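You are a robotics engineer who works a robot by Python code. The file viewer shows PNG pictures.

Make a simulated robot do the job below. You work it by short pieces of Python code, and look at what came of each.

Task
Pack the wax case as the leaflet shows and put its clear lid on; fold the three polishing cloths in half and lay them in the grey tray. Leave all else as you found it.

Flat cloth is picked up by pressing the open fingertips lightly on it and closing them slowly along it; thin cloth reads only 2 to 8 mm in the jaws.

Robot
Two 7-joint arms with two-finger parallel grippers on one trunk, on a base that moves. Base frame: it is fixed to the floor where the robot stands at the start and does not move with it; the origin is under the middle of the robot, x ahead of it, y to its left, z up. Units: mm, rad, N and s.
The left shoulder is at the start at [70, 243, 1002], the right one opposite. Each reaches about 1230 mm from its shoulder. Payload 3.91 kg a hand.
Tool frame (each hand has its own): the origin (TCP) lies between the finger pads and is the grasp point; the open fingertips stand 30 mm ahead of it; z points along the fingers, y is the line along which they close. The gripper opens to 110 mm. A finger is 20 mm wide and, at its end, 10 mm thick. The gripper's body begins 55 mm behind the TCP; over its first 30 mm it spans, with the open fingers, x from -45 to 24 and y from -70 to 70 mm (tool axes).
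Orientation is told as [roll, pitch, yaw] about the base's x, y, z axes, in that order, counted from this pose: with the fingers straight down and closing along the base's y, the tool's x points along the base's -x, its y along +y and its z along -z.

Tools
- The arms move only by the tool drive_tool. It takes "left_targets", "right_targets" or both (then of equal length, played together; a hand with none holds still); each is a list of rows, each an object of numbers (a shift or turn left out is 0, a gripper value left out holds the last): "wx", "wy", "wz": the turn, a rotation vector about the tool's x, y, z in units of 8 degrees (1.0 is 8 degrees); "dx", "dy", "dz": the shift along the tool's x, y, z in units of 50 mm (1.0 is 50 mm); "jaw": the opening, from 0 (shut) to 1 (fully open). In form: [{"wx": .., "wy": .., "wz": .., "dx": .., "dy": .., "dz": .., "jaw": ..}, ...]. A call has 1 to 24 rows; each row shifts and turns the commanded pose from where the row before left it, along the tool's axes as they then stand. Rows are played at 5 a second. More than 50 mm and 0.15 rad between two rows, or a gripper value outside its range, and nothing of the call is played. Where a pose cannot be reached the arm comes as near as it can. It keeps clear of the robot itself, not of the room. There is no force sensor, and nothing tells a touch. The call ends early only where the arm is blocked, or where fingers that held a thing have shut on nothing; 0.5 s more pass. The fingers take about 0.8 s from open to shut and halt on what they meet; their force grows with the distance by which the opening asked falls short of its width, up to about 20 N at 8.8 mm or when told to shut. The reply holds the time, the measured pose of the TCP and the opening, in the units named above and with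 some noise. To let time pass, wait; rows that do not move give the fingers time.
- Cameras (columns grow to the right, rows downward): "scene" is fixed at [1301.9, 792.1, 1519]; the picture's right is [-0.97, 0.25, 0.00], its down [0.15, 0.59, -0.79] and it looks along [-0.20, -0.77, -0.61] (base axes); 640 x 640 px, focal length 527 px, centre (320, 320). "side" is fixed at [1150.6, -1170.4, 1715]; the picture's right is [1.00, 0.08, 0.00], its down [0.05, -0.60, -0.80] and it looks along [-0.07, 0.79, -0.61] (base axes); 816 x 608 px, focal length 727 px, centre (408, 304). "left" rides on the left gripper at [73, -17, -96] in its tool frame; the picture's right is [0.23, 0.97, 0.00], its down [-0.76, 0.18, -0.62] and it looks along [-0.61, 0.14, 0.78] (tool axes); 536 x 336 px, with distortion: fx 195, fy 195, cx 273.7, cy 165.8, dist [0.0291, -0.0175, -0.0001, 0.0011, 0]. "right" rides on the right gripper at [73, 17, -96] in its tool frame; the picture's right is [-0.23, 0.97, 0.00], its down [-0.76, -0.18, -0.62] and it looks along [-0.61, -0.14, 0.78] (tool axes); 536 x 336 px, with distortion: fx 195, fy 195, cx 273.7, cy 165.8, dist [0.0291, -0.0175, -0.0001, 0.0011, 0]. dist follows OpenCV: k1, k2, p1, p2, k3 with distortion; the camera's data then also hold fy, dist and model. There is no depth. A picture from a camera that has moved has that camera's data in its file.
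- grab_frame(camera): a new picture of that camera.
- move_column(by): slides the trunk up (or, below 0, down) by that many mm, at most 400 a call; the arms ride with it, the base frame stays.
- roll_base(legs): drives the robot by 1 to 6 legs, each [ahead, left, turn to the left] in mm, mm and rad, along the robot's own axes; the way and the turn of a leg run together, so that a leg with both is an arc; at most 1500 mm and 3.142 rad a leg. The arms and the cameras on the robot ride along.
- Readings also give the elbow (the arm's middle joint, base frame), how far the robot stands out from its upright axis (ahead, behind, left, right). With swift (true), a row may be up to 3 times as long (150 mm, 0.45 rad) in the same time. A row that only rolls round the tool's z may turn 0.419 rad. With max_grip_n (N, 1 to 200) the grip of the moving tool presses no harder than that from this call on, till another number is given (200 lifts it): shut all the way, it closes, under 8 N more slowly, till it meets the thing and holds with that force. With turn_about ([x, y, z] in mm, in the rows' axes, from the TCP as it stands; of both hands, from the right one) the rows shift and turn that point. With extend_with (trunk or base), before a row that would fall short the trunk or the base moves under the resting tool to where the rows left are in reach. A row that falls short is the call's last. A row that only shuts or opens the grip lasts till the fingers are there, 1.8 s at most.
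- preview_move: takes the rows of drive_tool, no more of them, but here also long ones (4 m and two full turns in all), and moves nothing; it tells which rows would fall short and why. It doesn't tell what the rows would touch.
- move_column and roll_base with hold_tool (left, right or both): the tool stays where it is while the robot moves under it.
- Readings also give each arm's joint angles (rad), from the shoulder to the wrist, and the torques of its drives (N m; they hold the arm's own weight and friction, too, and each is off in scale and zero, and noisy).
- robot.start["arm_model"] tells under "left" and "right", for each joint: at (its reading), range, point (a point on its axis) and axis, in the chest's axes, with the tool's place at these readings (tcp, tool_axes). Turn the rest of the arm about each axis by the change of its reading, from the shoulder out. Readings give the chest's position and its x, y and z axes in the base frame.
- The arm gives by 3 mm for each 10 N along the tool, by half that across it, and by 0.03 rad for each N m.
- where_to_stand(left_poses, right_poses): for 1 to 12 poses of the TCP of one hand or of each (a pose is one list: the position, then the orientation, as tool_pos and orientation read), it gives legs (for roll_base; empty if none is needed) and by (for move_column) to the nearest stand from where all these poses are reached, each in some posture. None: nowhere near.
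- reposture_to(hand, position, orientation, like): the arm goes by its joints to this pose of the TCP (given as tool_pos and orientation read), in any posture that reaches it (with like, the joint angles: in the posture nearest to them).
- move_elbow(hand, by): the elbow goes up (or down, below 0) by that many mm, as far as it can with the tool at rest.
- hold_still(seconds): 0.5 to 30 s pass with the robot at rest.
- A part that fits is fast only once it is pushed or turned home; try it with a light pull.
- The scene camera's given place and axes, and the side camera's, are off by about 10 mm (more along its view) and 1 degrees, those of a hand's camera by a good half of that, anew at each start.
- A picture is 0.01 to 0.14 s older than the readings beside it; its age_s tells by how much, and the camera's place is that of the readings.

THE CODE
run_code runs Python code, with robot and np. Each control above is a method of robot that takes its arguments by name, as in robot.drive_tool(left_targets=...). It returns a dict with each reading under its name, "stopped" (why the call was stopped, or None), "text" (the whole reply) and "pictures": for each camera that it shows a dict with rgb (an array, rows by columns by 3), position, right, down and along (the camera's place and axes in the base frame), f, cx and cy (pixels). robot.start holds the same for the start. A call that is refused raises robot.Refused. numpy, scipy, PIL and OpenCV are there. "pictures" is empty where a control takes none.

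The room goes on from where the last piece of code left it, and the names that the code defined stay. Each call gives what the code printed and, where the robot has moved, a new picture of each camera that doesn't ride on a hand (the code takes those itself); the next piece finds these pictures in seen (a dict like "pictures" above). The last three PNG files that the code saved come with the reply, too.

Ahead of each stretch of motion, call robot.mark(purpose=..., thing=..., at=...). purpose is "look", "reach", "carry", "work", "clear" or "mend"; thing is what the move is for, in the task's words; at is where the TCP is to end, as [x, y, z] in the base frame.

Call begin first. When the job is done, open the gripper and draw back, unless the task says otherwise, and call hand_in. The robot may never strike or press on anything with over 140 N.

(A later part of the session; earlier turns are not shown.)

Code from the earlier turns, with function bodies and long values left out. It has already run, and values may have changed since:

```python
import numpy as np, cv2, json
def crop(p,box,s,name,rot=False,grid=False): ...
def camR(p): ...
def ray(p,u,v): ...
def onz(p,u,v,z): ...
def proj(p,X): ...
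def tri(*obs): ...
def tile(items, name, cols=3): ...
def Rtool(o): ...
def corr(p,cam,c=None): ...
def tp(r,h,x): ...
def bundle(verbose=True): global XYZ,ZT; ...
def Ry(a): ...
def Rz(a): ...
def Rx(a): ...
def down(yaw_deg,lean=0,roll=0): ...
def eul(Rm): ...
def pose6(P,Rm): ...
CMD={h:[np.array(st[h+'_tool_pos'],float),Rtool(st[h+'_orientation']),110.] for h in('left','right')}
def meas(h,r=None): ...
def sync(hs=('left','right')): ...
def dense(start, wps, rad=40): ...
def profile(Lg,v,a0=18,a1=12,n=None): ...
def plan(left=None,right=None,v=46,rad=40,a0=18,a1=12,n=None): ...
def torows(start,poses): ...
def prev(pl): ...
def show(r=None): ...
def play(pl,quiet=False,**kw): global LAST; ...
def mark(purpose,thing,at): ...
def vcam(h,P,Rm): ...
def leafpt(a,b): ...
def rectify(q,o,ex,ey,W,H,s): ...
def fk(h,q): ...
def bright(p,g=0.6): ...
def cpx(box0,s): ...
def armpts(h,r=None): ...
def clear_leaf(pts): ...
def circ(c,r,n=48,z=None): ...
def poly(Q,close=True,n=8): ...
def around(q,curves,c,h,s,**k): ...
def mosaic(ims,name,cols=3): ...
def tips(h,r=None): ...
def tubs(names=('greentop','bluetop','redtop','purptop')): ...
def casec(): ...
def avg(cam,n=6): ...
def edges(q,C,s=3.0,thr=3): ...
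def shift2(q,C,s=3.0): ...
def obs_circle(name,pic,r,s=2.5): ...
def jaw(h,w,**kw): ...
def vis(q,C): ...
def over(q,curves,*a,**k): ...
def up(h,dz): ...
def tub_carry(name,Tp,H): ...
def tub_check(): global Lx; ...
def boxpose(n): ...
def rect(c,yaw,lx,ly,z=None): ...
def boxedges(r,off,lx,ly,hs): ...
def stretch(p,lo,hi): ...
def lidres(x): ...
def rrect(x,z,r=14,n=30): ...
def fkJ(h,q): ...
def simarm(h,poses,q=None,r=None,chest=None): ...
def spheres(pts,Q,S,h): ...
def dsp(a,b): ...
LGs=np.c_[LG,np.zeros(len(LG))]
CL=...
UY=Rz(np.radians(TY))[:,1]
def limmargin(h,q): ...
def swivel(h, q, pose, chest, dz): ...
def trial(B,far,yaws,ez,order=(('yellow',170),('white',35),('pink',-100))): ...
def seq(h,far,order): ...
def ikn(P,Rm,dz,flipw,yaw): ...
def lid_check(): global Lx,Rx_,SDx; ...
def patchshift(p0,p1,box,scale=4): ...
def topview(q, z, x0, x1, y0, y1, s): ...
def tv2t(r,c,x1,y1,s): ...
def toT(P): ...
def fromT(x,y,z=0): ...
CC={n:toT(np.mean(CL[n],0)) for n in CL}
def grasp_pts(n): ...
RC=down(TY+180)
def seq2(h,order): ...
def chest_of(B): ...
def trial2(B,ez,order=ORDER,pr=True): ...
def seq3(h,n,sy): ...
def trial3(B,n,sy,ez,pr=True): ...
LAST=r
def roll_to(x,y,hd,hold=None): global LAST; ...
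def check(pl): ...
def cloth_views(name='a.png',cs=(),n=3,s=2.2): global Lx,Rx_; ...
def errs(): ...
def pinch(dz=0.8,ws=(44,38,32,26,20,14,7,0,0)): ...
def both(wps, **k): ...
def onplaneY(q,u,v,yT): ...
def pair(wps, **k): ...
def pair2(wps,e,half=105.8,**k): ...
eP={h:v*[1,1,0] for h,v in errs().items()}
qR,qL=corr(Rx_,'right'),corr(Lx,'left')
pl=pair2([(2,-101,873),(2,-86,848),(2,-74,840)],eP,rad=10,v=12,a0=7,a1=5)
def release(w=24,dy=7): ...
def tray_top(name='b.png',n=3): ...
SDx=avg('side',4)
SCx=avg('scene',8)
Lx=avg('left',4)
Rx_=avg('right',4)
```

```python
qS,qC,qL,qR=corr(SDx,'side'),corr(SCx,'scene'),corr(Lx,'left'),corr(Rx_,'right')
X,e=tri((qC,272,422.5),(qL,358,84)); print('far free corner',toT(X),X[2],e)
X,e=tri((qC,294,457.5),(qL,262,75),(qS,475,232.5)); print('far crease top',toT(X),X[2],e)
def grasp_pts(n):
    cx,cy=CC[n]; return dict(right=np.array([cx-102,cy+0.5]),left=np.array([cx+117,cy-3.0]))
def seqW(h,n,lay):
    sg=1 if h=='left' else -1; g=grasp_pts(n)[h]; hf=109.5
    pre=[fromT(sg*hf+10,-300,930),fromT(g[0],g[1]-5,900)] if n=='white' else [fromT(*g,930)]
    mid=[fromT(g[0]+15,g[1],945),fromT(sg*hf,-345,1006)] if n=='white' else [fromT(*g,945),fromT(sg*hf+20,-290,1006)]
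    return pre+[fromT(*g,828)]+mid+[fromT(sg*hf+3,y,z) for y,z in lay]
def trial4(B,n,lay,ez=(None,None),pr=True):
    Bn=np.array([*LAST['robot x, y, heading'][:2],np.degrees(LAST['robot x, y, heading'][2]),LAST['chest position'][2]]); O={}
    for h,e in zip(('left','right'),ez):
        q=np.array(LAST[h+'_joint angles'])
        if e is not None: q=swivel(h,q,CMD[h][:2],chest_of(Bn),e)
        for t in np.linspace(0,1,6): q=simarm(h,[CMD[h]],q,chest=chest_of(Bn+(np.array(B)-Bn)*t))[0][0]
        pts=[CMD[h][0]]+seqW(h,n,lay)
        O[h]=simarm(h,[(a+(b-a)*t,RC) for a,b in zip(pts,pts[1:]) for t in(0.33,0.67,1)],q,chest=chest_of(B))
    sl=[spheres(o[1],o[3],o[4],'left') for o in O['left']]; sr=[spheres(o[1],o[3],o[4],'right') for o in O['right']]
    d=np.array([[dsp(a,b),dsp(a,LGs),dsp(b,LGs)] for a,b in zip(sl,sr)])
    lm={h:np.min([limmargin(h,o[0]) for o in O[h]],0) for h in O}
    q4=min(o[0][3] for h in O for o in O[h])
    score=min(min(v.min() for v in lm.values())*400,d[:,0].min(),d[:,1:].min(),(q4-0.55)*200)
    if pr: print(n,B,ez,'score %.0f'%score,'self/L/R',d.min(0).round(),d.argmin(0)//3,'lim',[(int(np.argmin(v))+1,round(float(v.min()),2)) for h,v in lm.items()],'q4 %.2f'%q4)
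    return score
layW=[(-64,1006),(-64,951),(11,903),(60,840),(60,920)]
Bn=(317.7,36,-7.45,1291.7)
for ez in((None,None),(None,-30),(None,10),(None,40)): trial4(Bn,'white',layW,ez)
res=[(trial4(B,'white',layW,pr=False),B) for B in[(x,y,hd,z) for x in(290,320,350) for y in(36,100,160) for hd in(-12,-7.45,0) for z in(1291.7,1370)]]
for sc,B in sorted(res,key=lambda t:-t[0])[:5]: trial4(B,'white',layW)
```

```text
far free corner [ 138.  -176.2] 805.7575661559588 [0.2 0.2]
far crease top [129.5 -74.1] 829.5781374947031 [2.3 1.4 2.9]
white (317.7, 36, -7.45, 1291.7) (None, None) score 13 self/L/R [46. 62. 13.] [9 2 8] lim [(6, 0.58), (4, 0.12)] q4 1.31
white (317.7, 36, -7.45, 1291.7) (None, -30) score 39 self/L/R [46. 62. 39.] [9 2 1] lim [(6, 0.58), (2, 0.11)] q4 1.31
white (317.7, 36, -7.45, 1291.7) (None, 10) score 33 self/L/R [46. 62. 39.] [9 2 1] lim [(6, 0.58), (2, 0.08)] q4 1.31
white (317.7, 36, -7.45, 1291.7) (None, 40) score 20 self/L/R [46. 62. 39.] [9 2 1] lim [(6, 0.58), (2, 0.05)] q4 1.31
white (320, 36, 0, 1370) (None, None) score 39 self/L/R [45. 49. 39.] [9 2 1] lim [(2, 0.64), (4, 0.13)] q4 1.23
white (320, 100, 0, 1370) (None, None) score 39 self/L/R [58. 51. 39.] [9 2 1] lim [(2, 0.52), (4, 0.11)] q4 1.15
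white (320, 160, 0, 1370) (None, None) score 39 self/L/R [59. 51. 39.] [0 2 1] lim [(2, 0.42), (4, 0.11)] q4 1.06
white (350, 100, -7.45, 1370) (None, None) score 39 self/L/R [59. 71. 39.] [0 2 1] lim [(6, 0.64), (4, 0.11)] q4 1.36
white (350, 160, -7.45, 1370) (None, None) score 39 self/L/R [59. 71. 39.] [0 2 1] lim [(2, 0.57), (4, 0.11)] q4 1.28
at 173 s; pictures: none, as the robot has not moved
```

```python
eL=errs()['left']*[1,1,0]
mark('work','pink cloth',fromT(116,-172,837))
r=play(plan(left=[(fromT(114,-150,875)-eL,RC,0),(fromT(114,-150,836.5)-eL,)],v=24,a0=12,a1=4,rad=18)); print(r['left_joint torques'])
r=play(plan(left=[(fromT(115,-174,836.5)-eL,)],v=6,a0=4,a1=4))
SDx=avg('side',3); SCx=avg('scene',5); Lx=avg('left',3)
mosaic([over(SCx,[],(258,385,448,480),6,grid=10,g=0.55),over(Lx,[],(130,55,370,185),4.5,grid=20),over(SDx,[],(350,215,500,275),7,grid=10,g=0.55)],'pleat2.png',2)
```

```text
left [1192.5  182.   837.9] ori [   0.     0.  -173.7] w 0.0 err [-0.7  1.6  1.4] [ 0.  0. -0.] elb [876.0, 542.0, 1200.0] q [1.37, 0.73, -1.75, 1.51, -1.72, 1.25, 1.06]
right [968.5 217.5 918.1] ori [   0.2   -0.1 -173.8] w 50.2 err [-1.1  2.1 -0.9] [-0.2  0.1 -0.1] elb [886.0, -272.0, 1201.0] q [1.41, 0.04, -1.74, 1.65, 1.39, -1.41, -1.74]
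t 175.2 base [317.7, 36.0, -0.13] chest [331.9, 36.6, 1291.7] stopped None
[37.1, 13.54, 16.29, 4.66, -0.51, 0.61, -0.1]
left [1196.8  159.2  837.8] ori [  -0.1   -0.1 -173.7] w 0.0 err [-0.   2.5  1.3] [ 0.1  0.1 -0. ] elb [885.0, 525.0, 1197.0] q [1.36, 0.7, -1.74, 1.49, -1.72, 1.25, 1.08]
right [968.7 217.5 917.8] ori [   0.2   -0.1 -173.8] w 50.2 err [-0.9  2.1 -1.2] [-0.2  0.1 -0.1] elb [886.0, -272.0, 1201.0] q [1.41, 0.04, -1.74, 1.65, 1.39, -1.41, -1.75]
t 176.5 base [317.7, 36.0, -0.13] chest [332.1, 36.3, 1291.6] stopped None
at 177 s; pictures: scene, side
```

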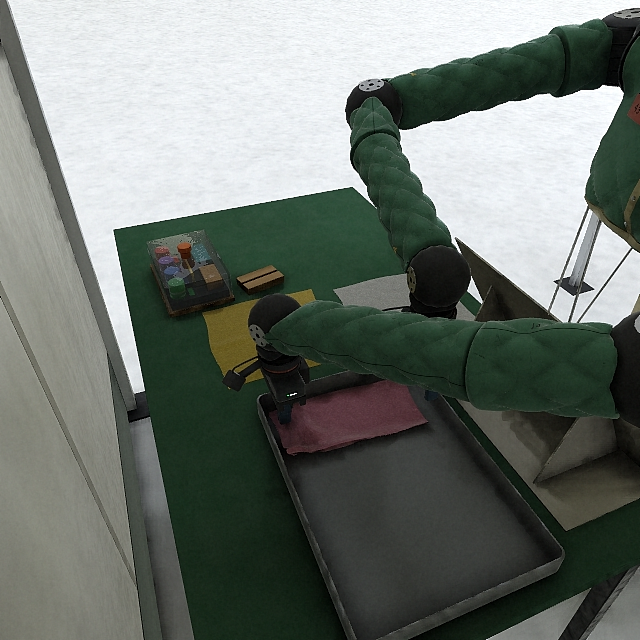

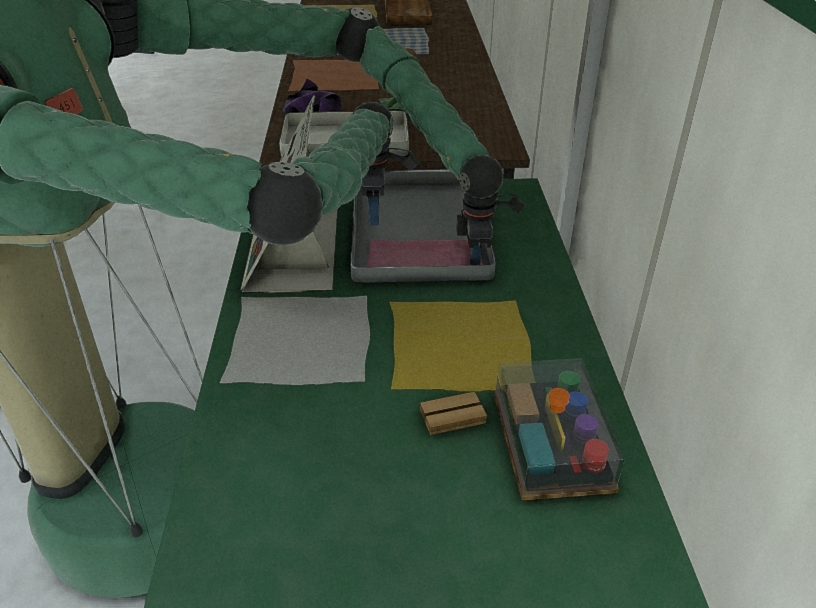

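View /workdir/runs/start0/pleat2.png

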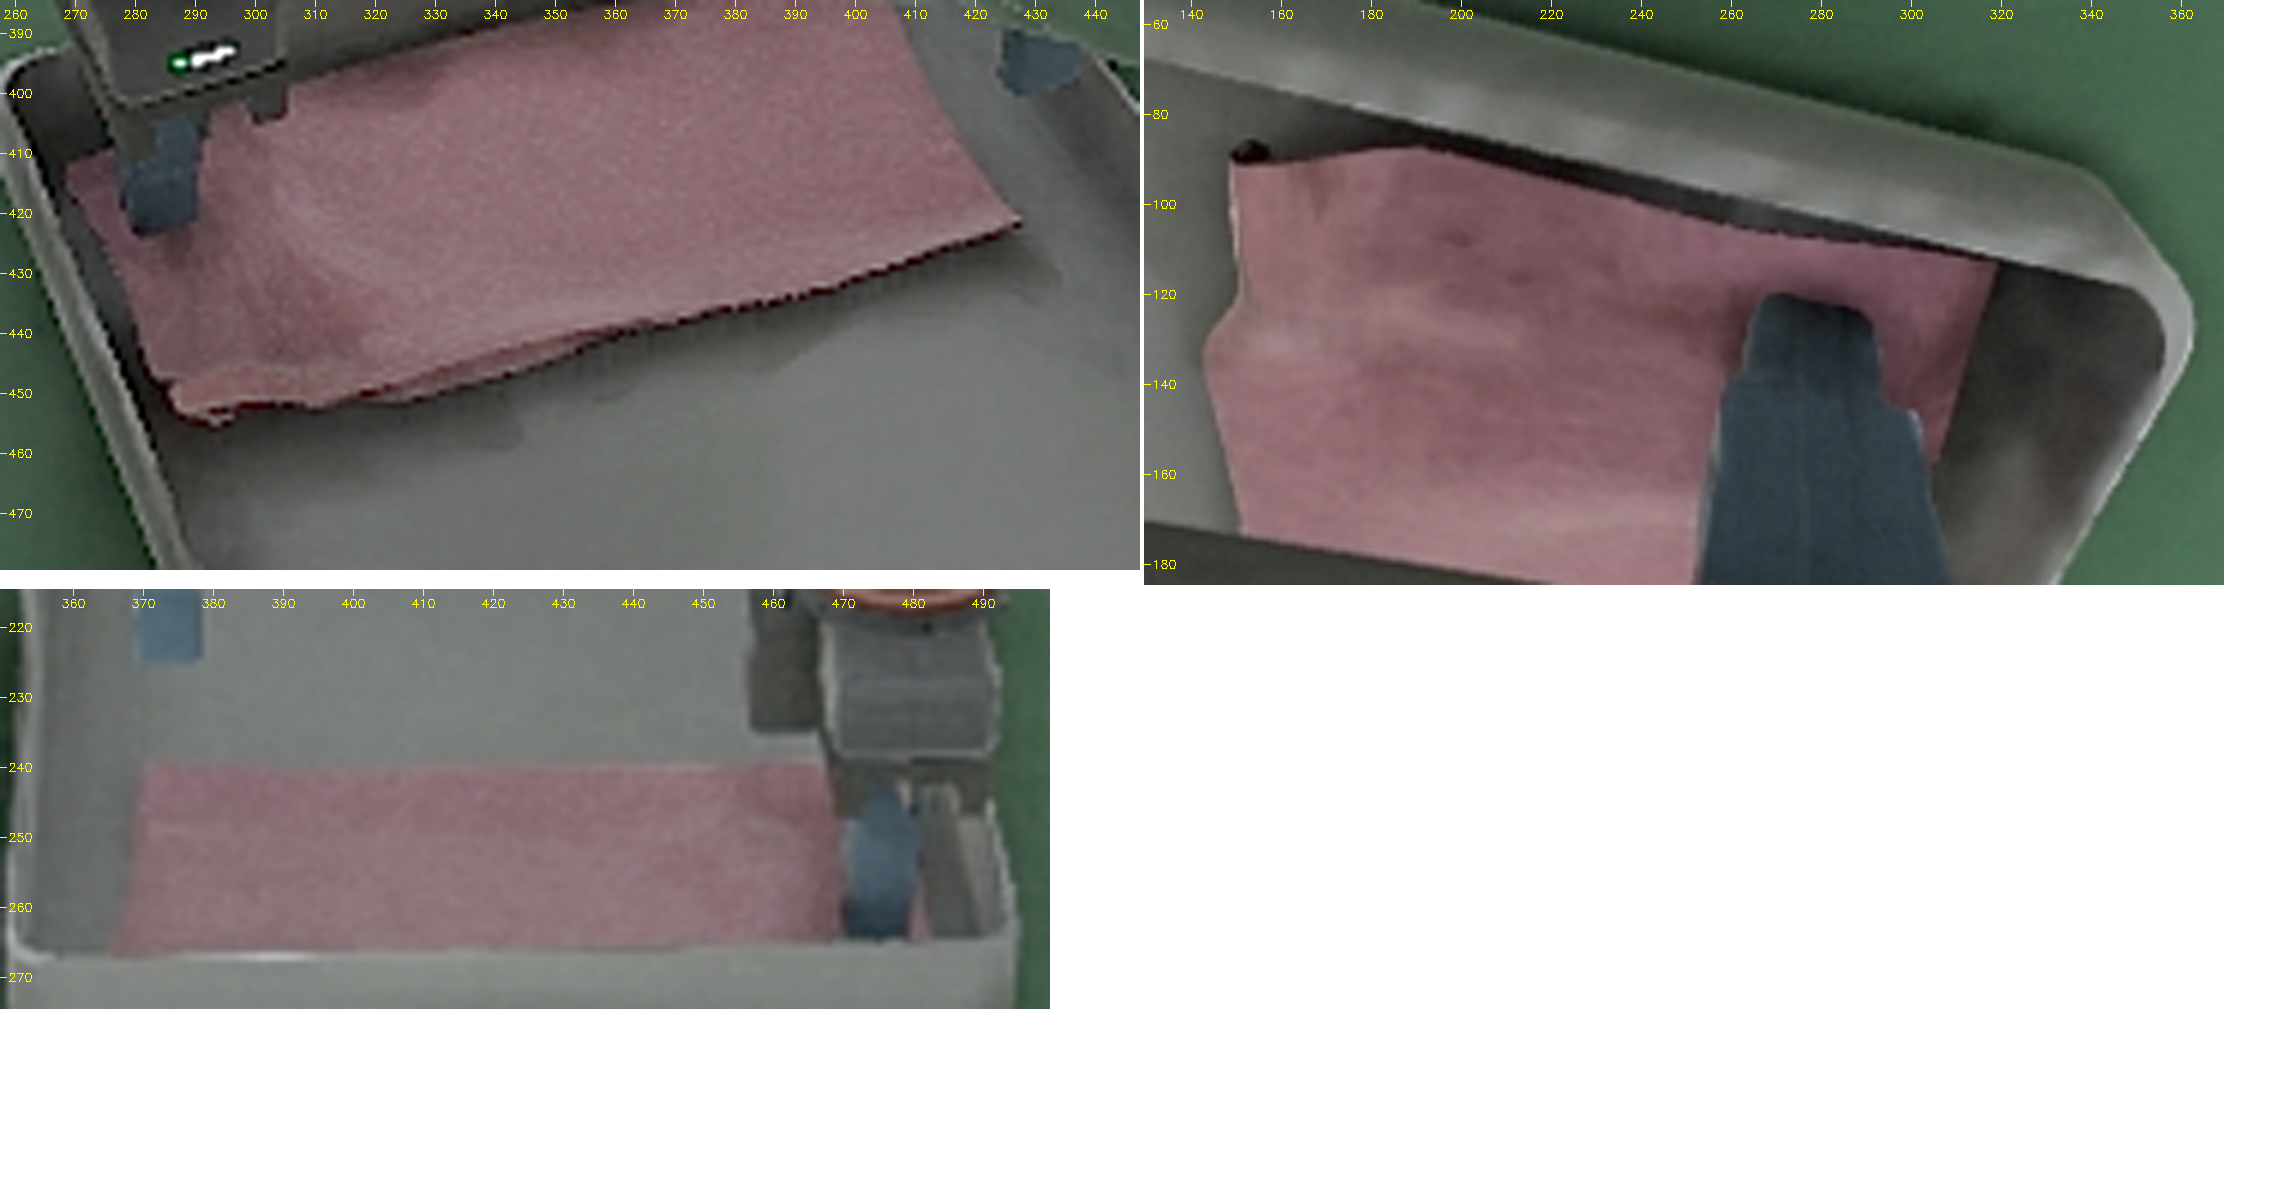

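```python
gp=grasp_pts('white')
mark('reach','white cloth',fromT(*gp['left'],828))
r=robot.move_elbow(hand='right',by=62); LAST=r; show()
wl=[(up('left',70),),(fromT(125,-345,925),RC,42),(fromT(*gp['left'],900),),(fromT(*gp['left'],855),)]
wr=[(fromT(-100,-165,925),),(fromT(-98,-345,925),RC,42),(fromT(*gp['right'],900),),(fromT(*gp['right'],855),)]
pl=plan(left=wl,right=wr,rad=40); d=check(pl); r=prev(pl)
if d.min()>30 and 'every row is in reach' in r['text']:
    r=play(pl)
    cloth_views(cs=[poly(CL['white'],n=30),poly([fromT(*gp['left'],800.4),fromT(*gp['right'],800.4)],False,30)])
    tray_top('top2.png')
```

```text
left [1196.6  158.2  837.7] ori [  -0.1   -0.1 -173.7] w 0.0 err [-0.2  1.5  1.2] [ 0.1  0.1 -0. ] elb [885.0, 524.0, 1196.0] q [1.36, 0.7, -1.74, 1.49, -1.72, 1.25, 1.08]
right [968.9 217.3 917.8] ori [   0.2   -0.1 -173.8] w 50.2 err [-0.7  1.9 -1.2] [-0.2  0.1 -0.1] elb [895.0, -258.0, 1265.0] q [1.54, 0.01, -1.87, 1.65, 1.51, -1.27, -1.73]
t 177.7 base [317.7, 36.0, -0.13] chest [332.2, 36.4, 1291.4] stopped None
self/L/R [31. 66. 50.] [ 0 13  8] of 14 lim [(6, 0.64), (4, 0.14)] end elbows [array([ 947.,  393., 1167.]), array([ 771., -570., 1237.])]
14 rows: every row is in reach
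left [970.5 -87.9 855.1] ori [   0.1    0.1 -173.8] w 40.7 err [-0.5  2.3  0.1] [-0.1 -0.1 -0.1] elb [933.0, 398.0, 1181.0] q [1.36, 0.44, -1.79, 1.85, -1.85, 1.33, 1.7]
right [ 753.1 -108.6  854.4] ori [   0.    -0.1 -173.9] w 43.1 err [ 0.2  2.1 -0.6] [-0.   0.1 -0.2] elb [763.0, -569.0, 1240.0] q [1.5, 0.64, -2.11, 2.35, 1.09, -1.22, -1.56]
t 181.5 base [317.7, 36.0, -0.13] chest [330.1, 31.2, 1291.0] stopped None
at 182 s; pictures: scene, side, a.png, top2.png
```

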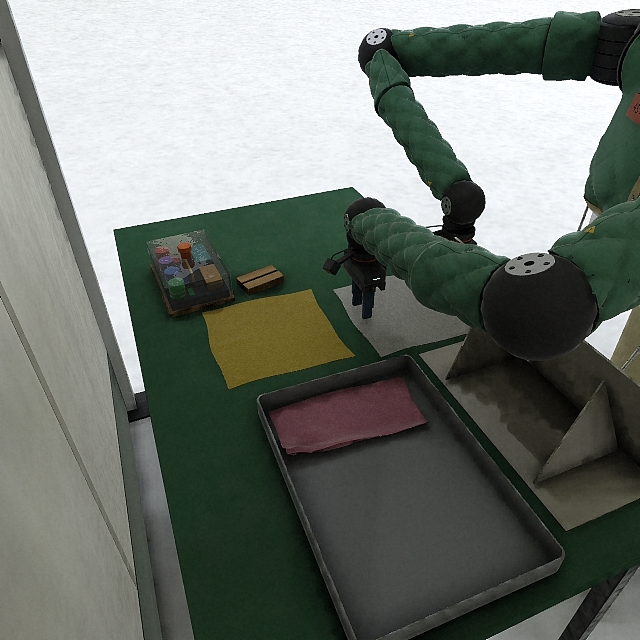

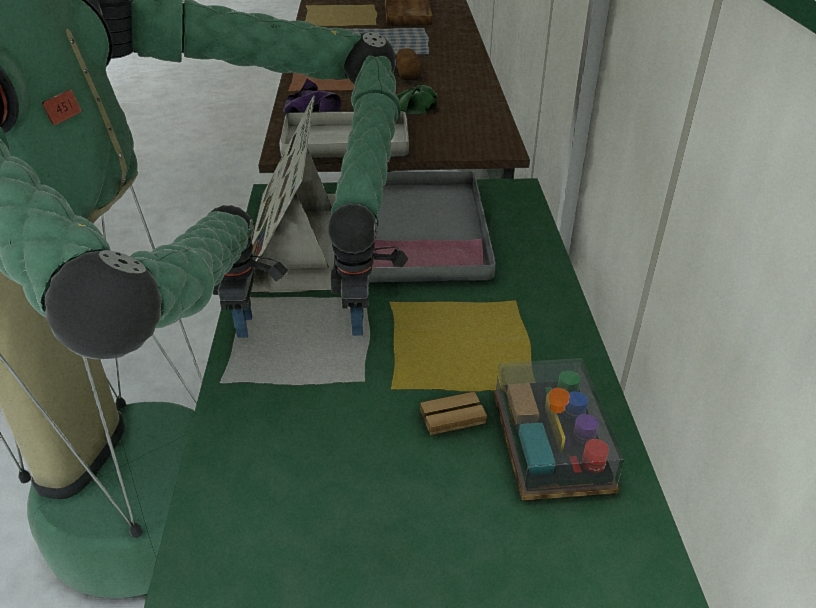

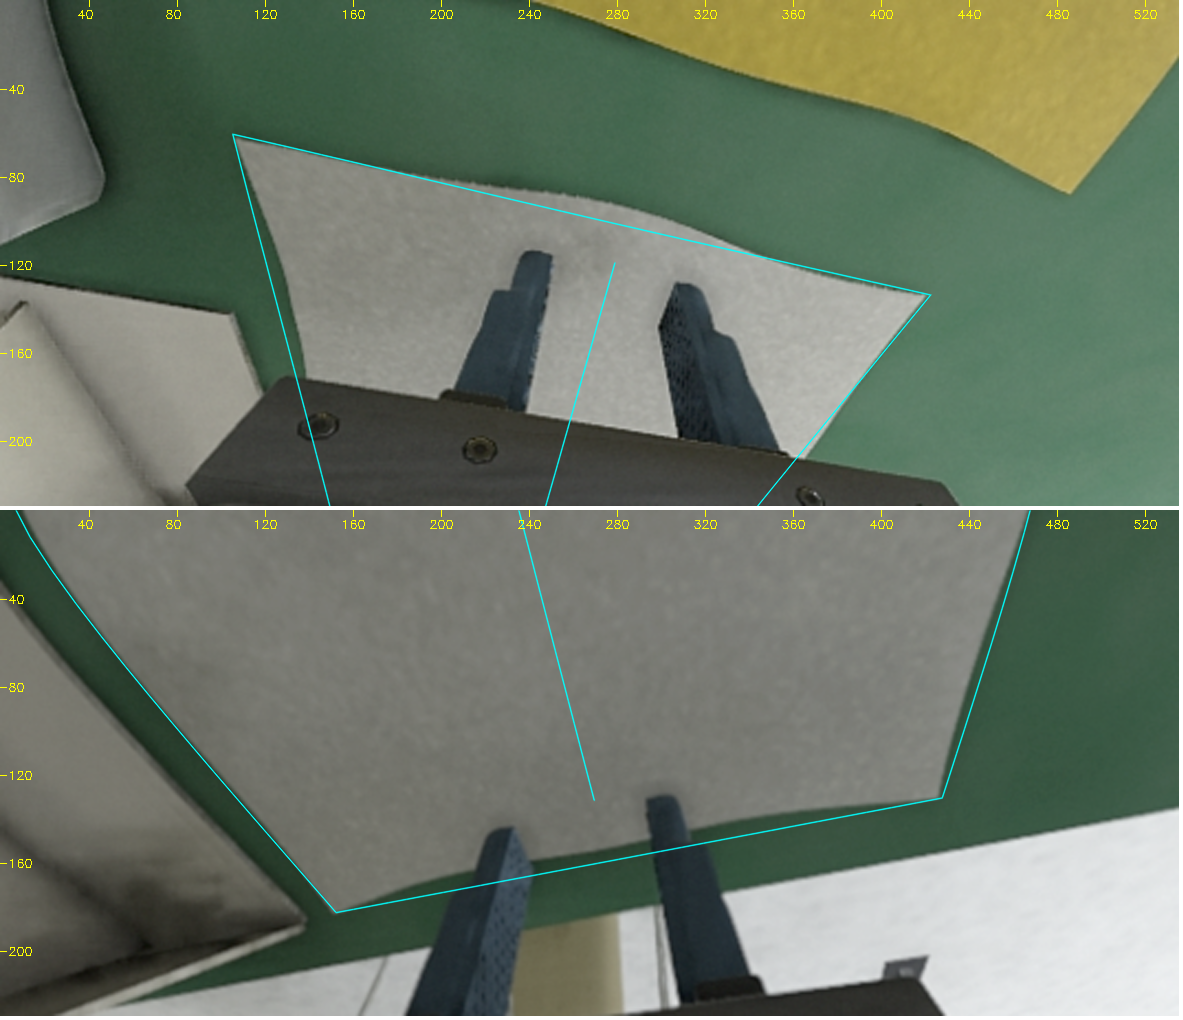

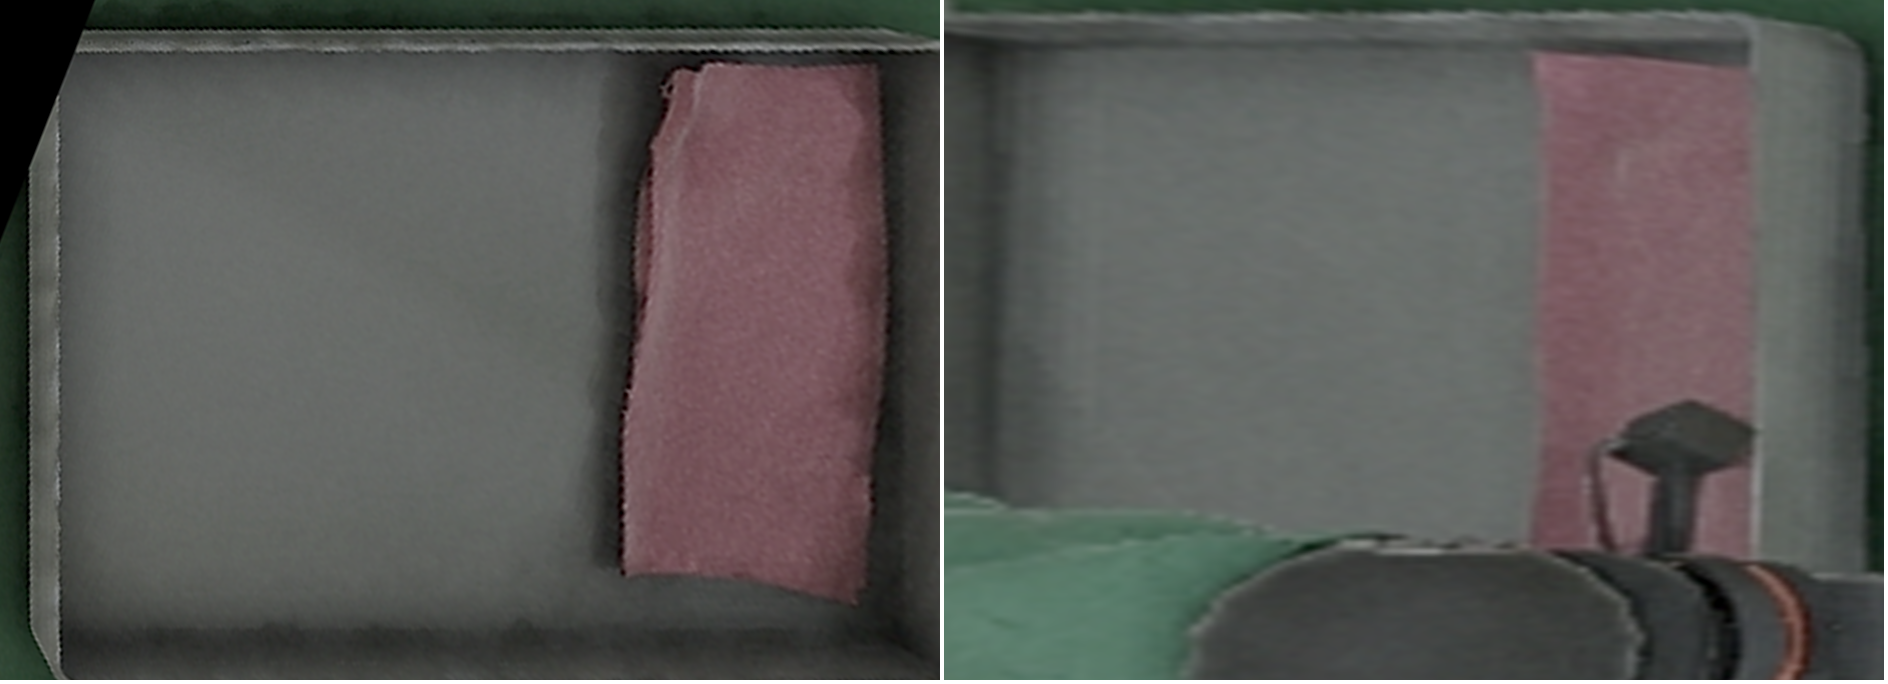

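```python
def pinch2(ws=(38,34,30,26,22,18,14,9,4,0,0,0)):
    pl={h:[[CMD[h][0]+[0,0,0.08*(i+1)],CMD[h][1],w] for i,w in enumerate(ws)] for h in('left','right')}
    return play(pl,max_grip_n=200)
e0=errs()
tg={h:fromT(*gp[h],828.3+0.5*min(0,-e0[h][2]) )-[e0[h][0],e0[h][1],0] for h in gp}
r=play(plan(left=[(tg['left'],)],right=[(tg['right'],)],v=12,a0=10,a1=4))
if min(v[2] for v in errs().values())>1.2:
    mark('work','white cloth',CMD['left'][0])
    r=pinch2()
cloth_views()
crop(bright(avg('side',3),0.8),(200,270,400,400),5,'b2.png')
```

```text
left [970.9 -89.9 831.5] ori [   0.     0.3 -173.8] w 40.7 err [-0.5  2.6  3.2] [ 0.  -0.3 -0.1] elb [931.0, 392.0, 1167.0] q [1.34, 0.43, -1.8, 1.82, -1.88, 1.31, 1.69]
right [ 752.2 -110.5  831.6] ori [   0.    -0.2 -173.9] w 42.0 err [-0.5  2.4  3.3] [-0.   0.2 -0.2] elb [762.0, -568.0, 1225.0] q [1.47, 0.64, -2.13, 2.32, 1.05, -1.2, -1.57]
t 182.9 base [317.7, 36.0, -0.13] chest [328.3, 31.9, 1291.3] stopped None
left [971.2 -91.3 831.6] ori [  -0.2    0.1 -173.9] w 4.6 err [-0.2  1.2  2.4] [ 0.2 -0.1 -0.2] elb [932.0, 389.0, 1170.0] q [1.34, 0.43, -1.81, 1.81, -1.87, 1.31, 1.69]
right [ 752.1 -110.6  831.7] ori [  -0.1    0.1 -173.7] w 5.3 err [-0.6  2.3  2.4] [ 0.1 -0.1 -0. ] elb [761.0, -568.0, 1225.0] q [1.46, 0.64, -2.13, 2.33, 1.04, -1.2, -1.57]
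t 192.2 base [317.7, 36.0, -0.13] chest [328.8, 31.5, 1291.7] stopped None
at 192 s; pictures: scene, side, a.png, b2.png
```

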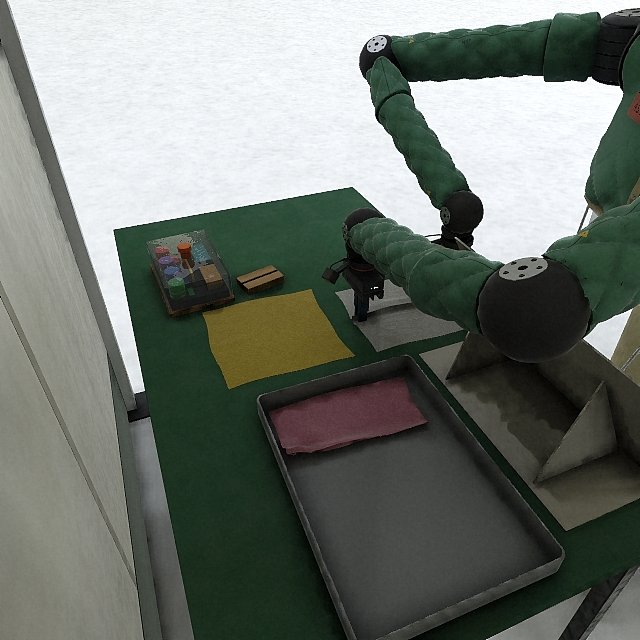

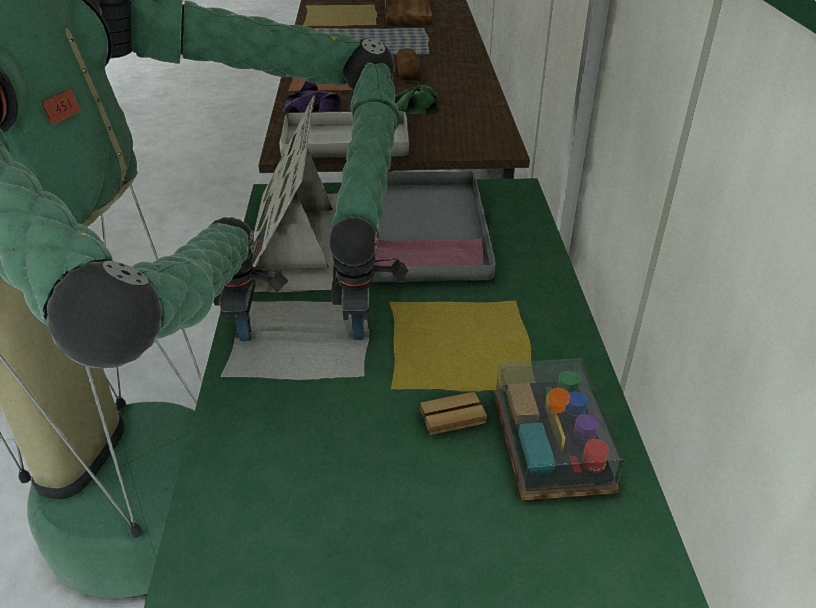

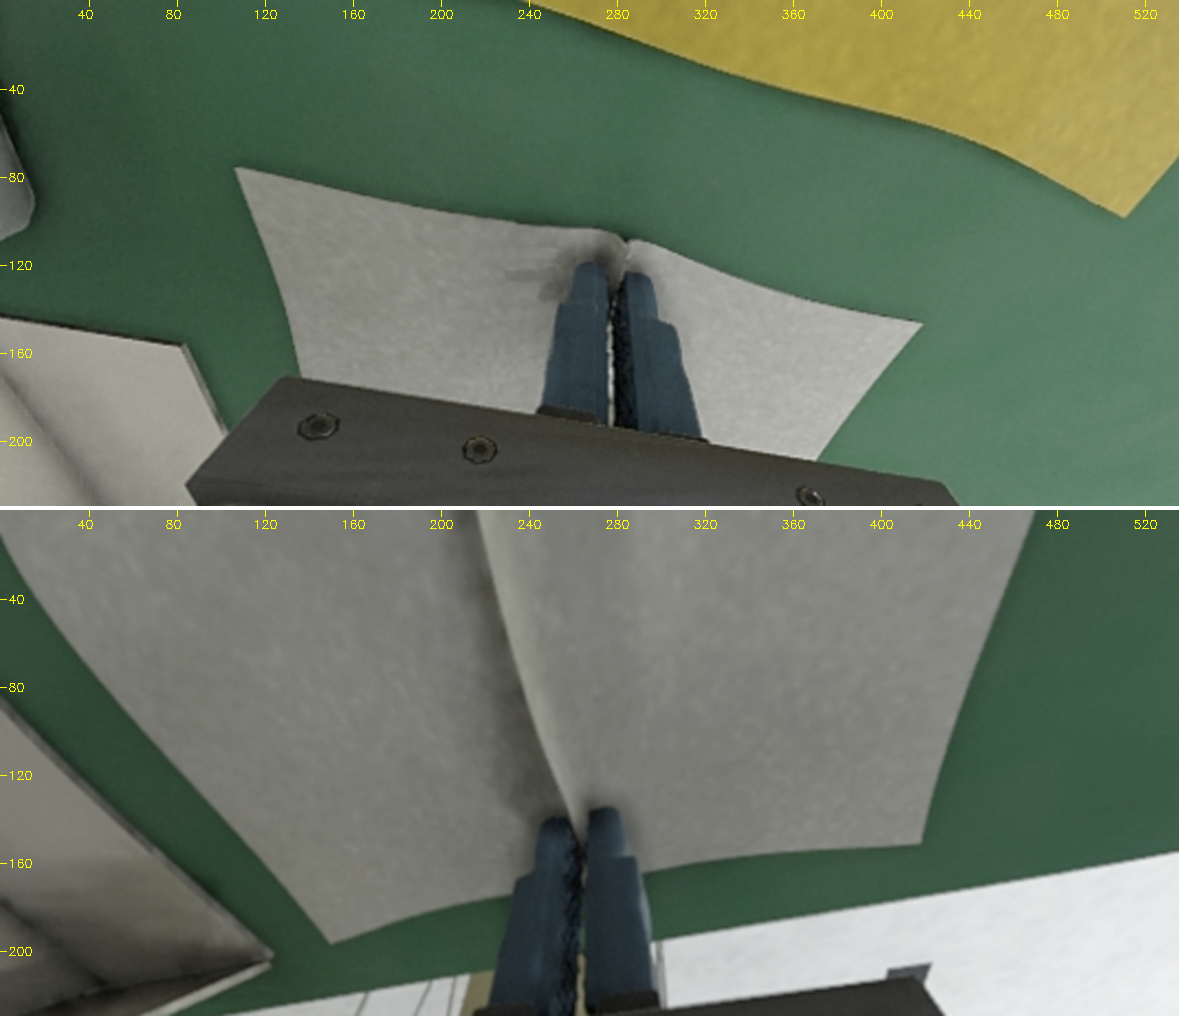

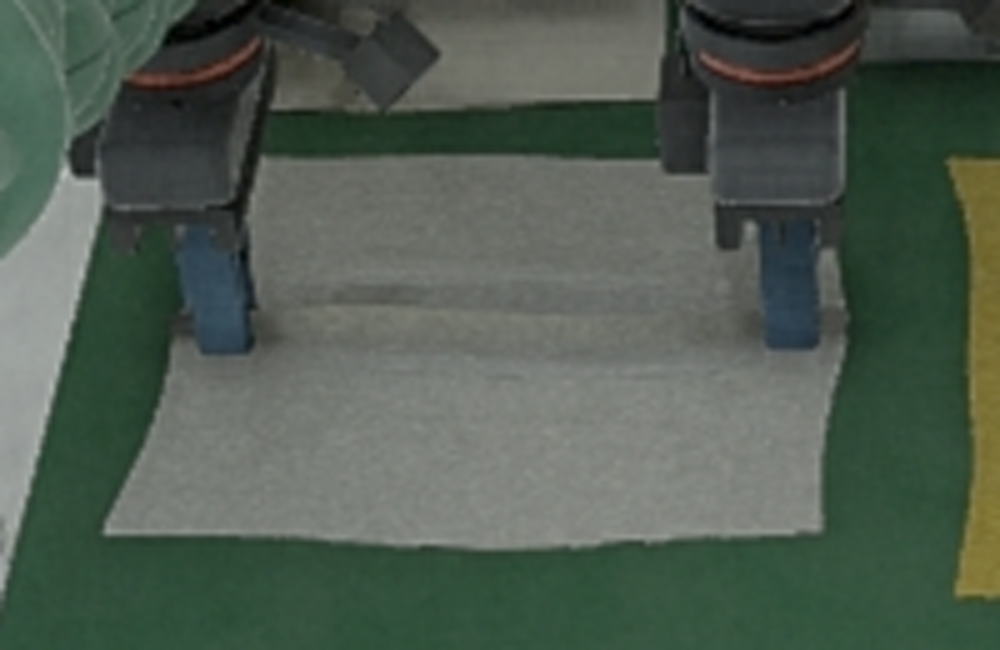

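```python
pl=both([(8,0,105),(60,0,168)],v=22,a0=8,a1=10,rad=35); d=check(pl); r=prev(pl)
if d.min()>30 and 'every row is in reach' in r['text']:
    mark('work','white cloth',pl['left'][-1][0])
    r=play(pl)
    Lx=avg('left',3); Rx_=avg('right',3); SDx=avg('side',3); SCx=avg('scene',3)
    c_=(meas('left')[0]+meas('right')[0])/2-[0,0,90]
    mosaic([around(corr(SDx,'side'),[],c_,90,4,grid=20),around(corr(SCx,'scene'),[],c_,72,5,grid=20,g=0.6),over(Lx,[],(200,40,350,160),5,grid=20),over(Rx_,[],(180,0,340,170),4,grid=20)],'hang2.png',2)
```

```text
self/L/R [64. 63. 72.] [4 0 0] of 10 lim [(6, 0.57), (4, 0.13)] end elbows [array([ 952.,  403., 1249.]), array([ 763., -581., 1332.])]
10 rows: every row is in reach
left [1029.8  -84.2  997.3] ori [   0.2   -0.2 -173.9] w 2.2 err [-1.3  1.7  0.1] [-0.2  0.1 -0.2] elb [940.0, 410.0, 1257.0] q [1.51, 0.47, -1.68, 1.82, -1.66, 1.45, 1.6]
right [ 812.2 -103.7  996.9] ori [  -0.1    0.  -173.7] w 2.2 err [-0.1  2.6 -0.4] [ 0.1  0.  -0. ] elb [756.0, -577.0, 1342.0] q [1.72, 0.66, -1.96, 2.35, 1.43, -1.28, -1.69]
t 195.3 base [317.7, 36.0, -0.13] chest [330.6, 31.2, 1289.9] stopped None
at 196 s; pictures: scene, side, hang2.png
```

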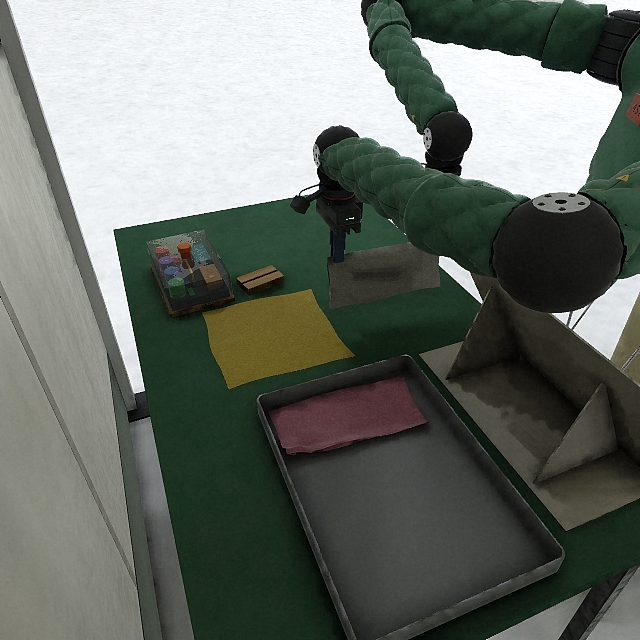

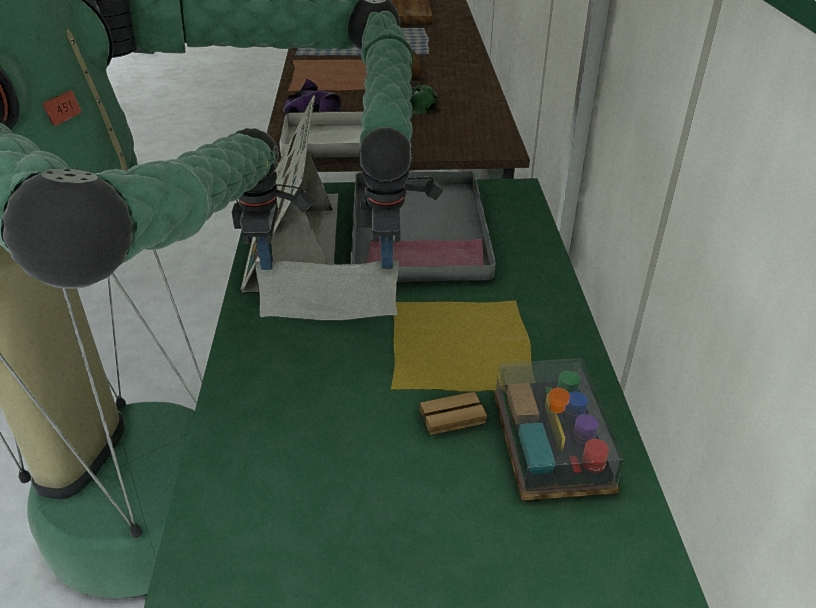

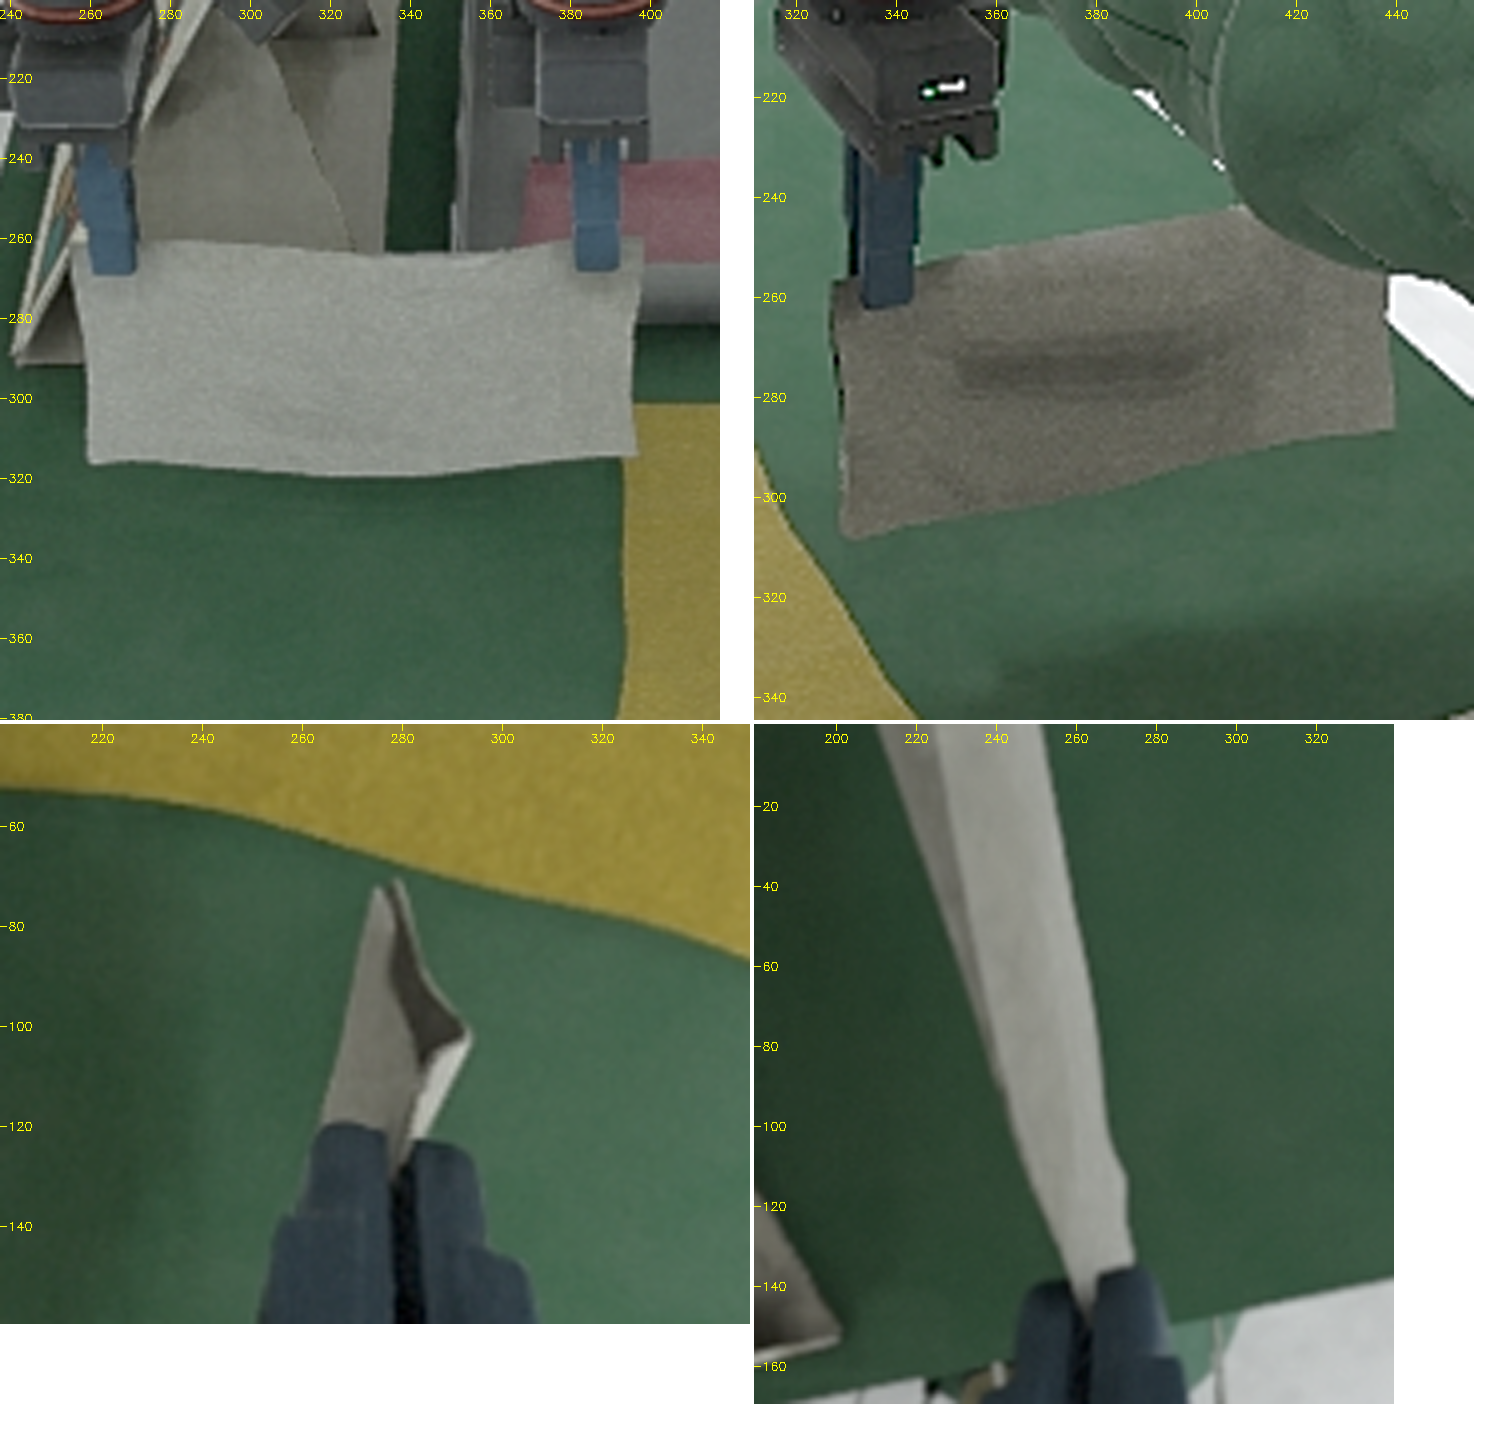

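```python
qS=corr(SDx,'side'); yT=toT(meas('left')[0])[1]+1.5
for nm,uv in(('near',(259.5,316.3)),('mid',(335,319.5)),('far',(396.5,314.5))):
    X=onplaneY(qS,*uv,yT); print(nm,toT(X),round(X[2]-(LAST['left_tool_pos'][2]-30),1))
half=np.linalg.norm(toT(meas('left')[0])-toT(meas('right')[0]))/2; print(half,toT(meas('left')[0]),toT(meas('right')[0]))
eP={'left':np.array([-0.9,2.5,0]),'right':np.array([-0.6,1.8,0])}
y0=-62; xm=0
p1=pair2([(0,-330,1014),(xm,y0,1014),(xm,y0,966)],eP,half,rad=40,v=36,a0=10,a1=8)
save={h:list(CMD[h]) for h in CMD}
for h in p1: CMD[h]=list(p1[h][-1])
lay=lambda y0,sg=1:[(xm,y0+sg*a,b) for a,b in((0,954),(25,944),(50,929),(75,905),(98,874),(113,848),(125,840))]
p2=pair2(lay(y0),eP,half,rad=11,v=14,a0=8,a1=5)
for h in save: CMD[h]=save[h]
pl={h:p1[h]+p2[h] for h in p1}; d=check(pl); r=prev(pl)
if d.min()>30 and 'every row is in reach' in r['text']:
    mark('carry','white cloth',p2['left'][-1][0])
    r=play(p1)
    if not r['stopped'] and min(r['left_width'],r['right_width'])>1:
        r=play(p2)
    cloth_views()
```

```text
near [-320.7 -396.2] -115.3
mid [-177.8 -396.2] -126.6
far [ -59.5 -396.2] -117.2
109.23599452561407 [ -76.3 -397.7] [-294.7 -393.2]
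self/L/R [ 49. 122.  38.] [31 31 31] of 32 lim [(6, 0.55), (2, 0.11)] end elbows [array([ 792.,  662., 1207.]), array([ 889.,  -96., 1200.])]
32 rows: every row is in reach
left [1177.5  268.5  966.3] ori [  -0.1    0.2 -173.9] w 2.2 err [-0.8  1.1  0.3] [ 0.1 -0.2 -0.2] elb [826.0, 622.0, 1262.0] q [1.49, 0.92, -1.7, 1.66, -1.65, 1.38, 1.0]
right [960.2 245.8 964.5] ori [   0.     0.  -173.7] w 2.2 err [-0.6  1.7 -1.5] [ 0.  0. -0.] elb [897.0, -236.0, 1303.0] q [1.61, -0.03, -1.85, 1.65, 1.57, -1.28, -1.7]
t 200.8 base [317.7, 36.0, -0.13] chest [331.9, 37.8, 1293.8] stopped None
left [1163.8  393.1  839.8] ori [   0.1    0.2 -173.8] w 2.4 err [-0.8  1.5 -0.2] [-0.1 -0.2 -0.1] elb [776.0, 666.0, 1219.0] q [1.35, 1.03, -1.74, 1.58, -1.71, 1.21, 0.83]
right [946.  369.8 838.9] ori [   0.     0.  -173.7] w 2.4 err [-1.1  1.5 -1.1] [ 0.  0. -0.] elb [878.0, -102.0, 1210.0] q [1.43, -0.28, -1.94, 1.35, 1.5, -1.22, -1.72]
t 205.1 base [317.7, 36.0, -0.13] chest [331.1, 40.1, 1292.5] stopped None
at 205 s; pictures: scene, side, a.png
```

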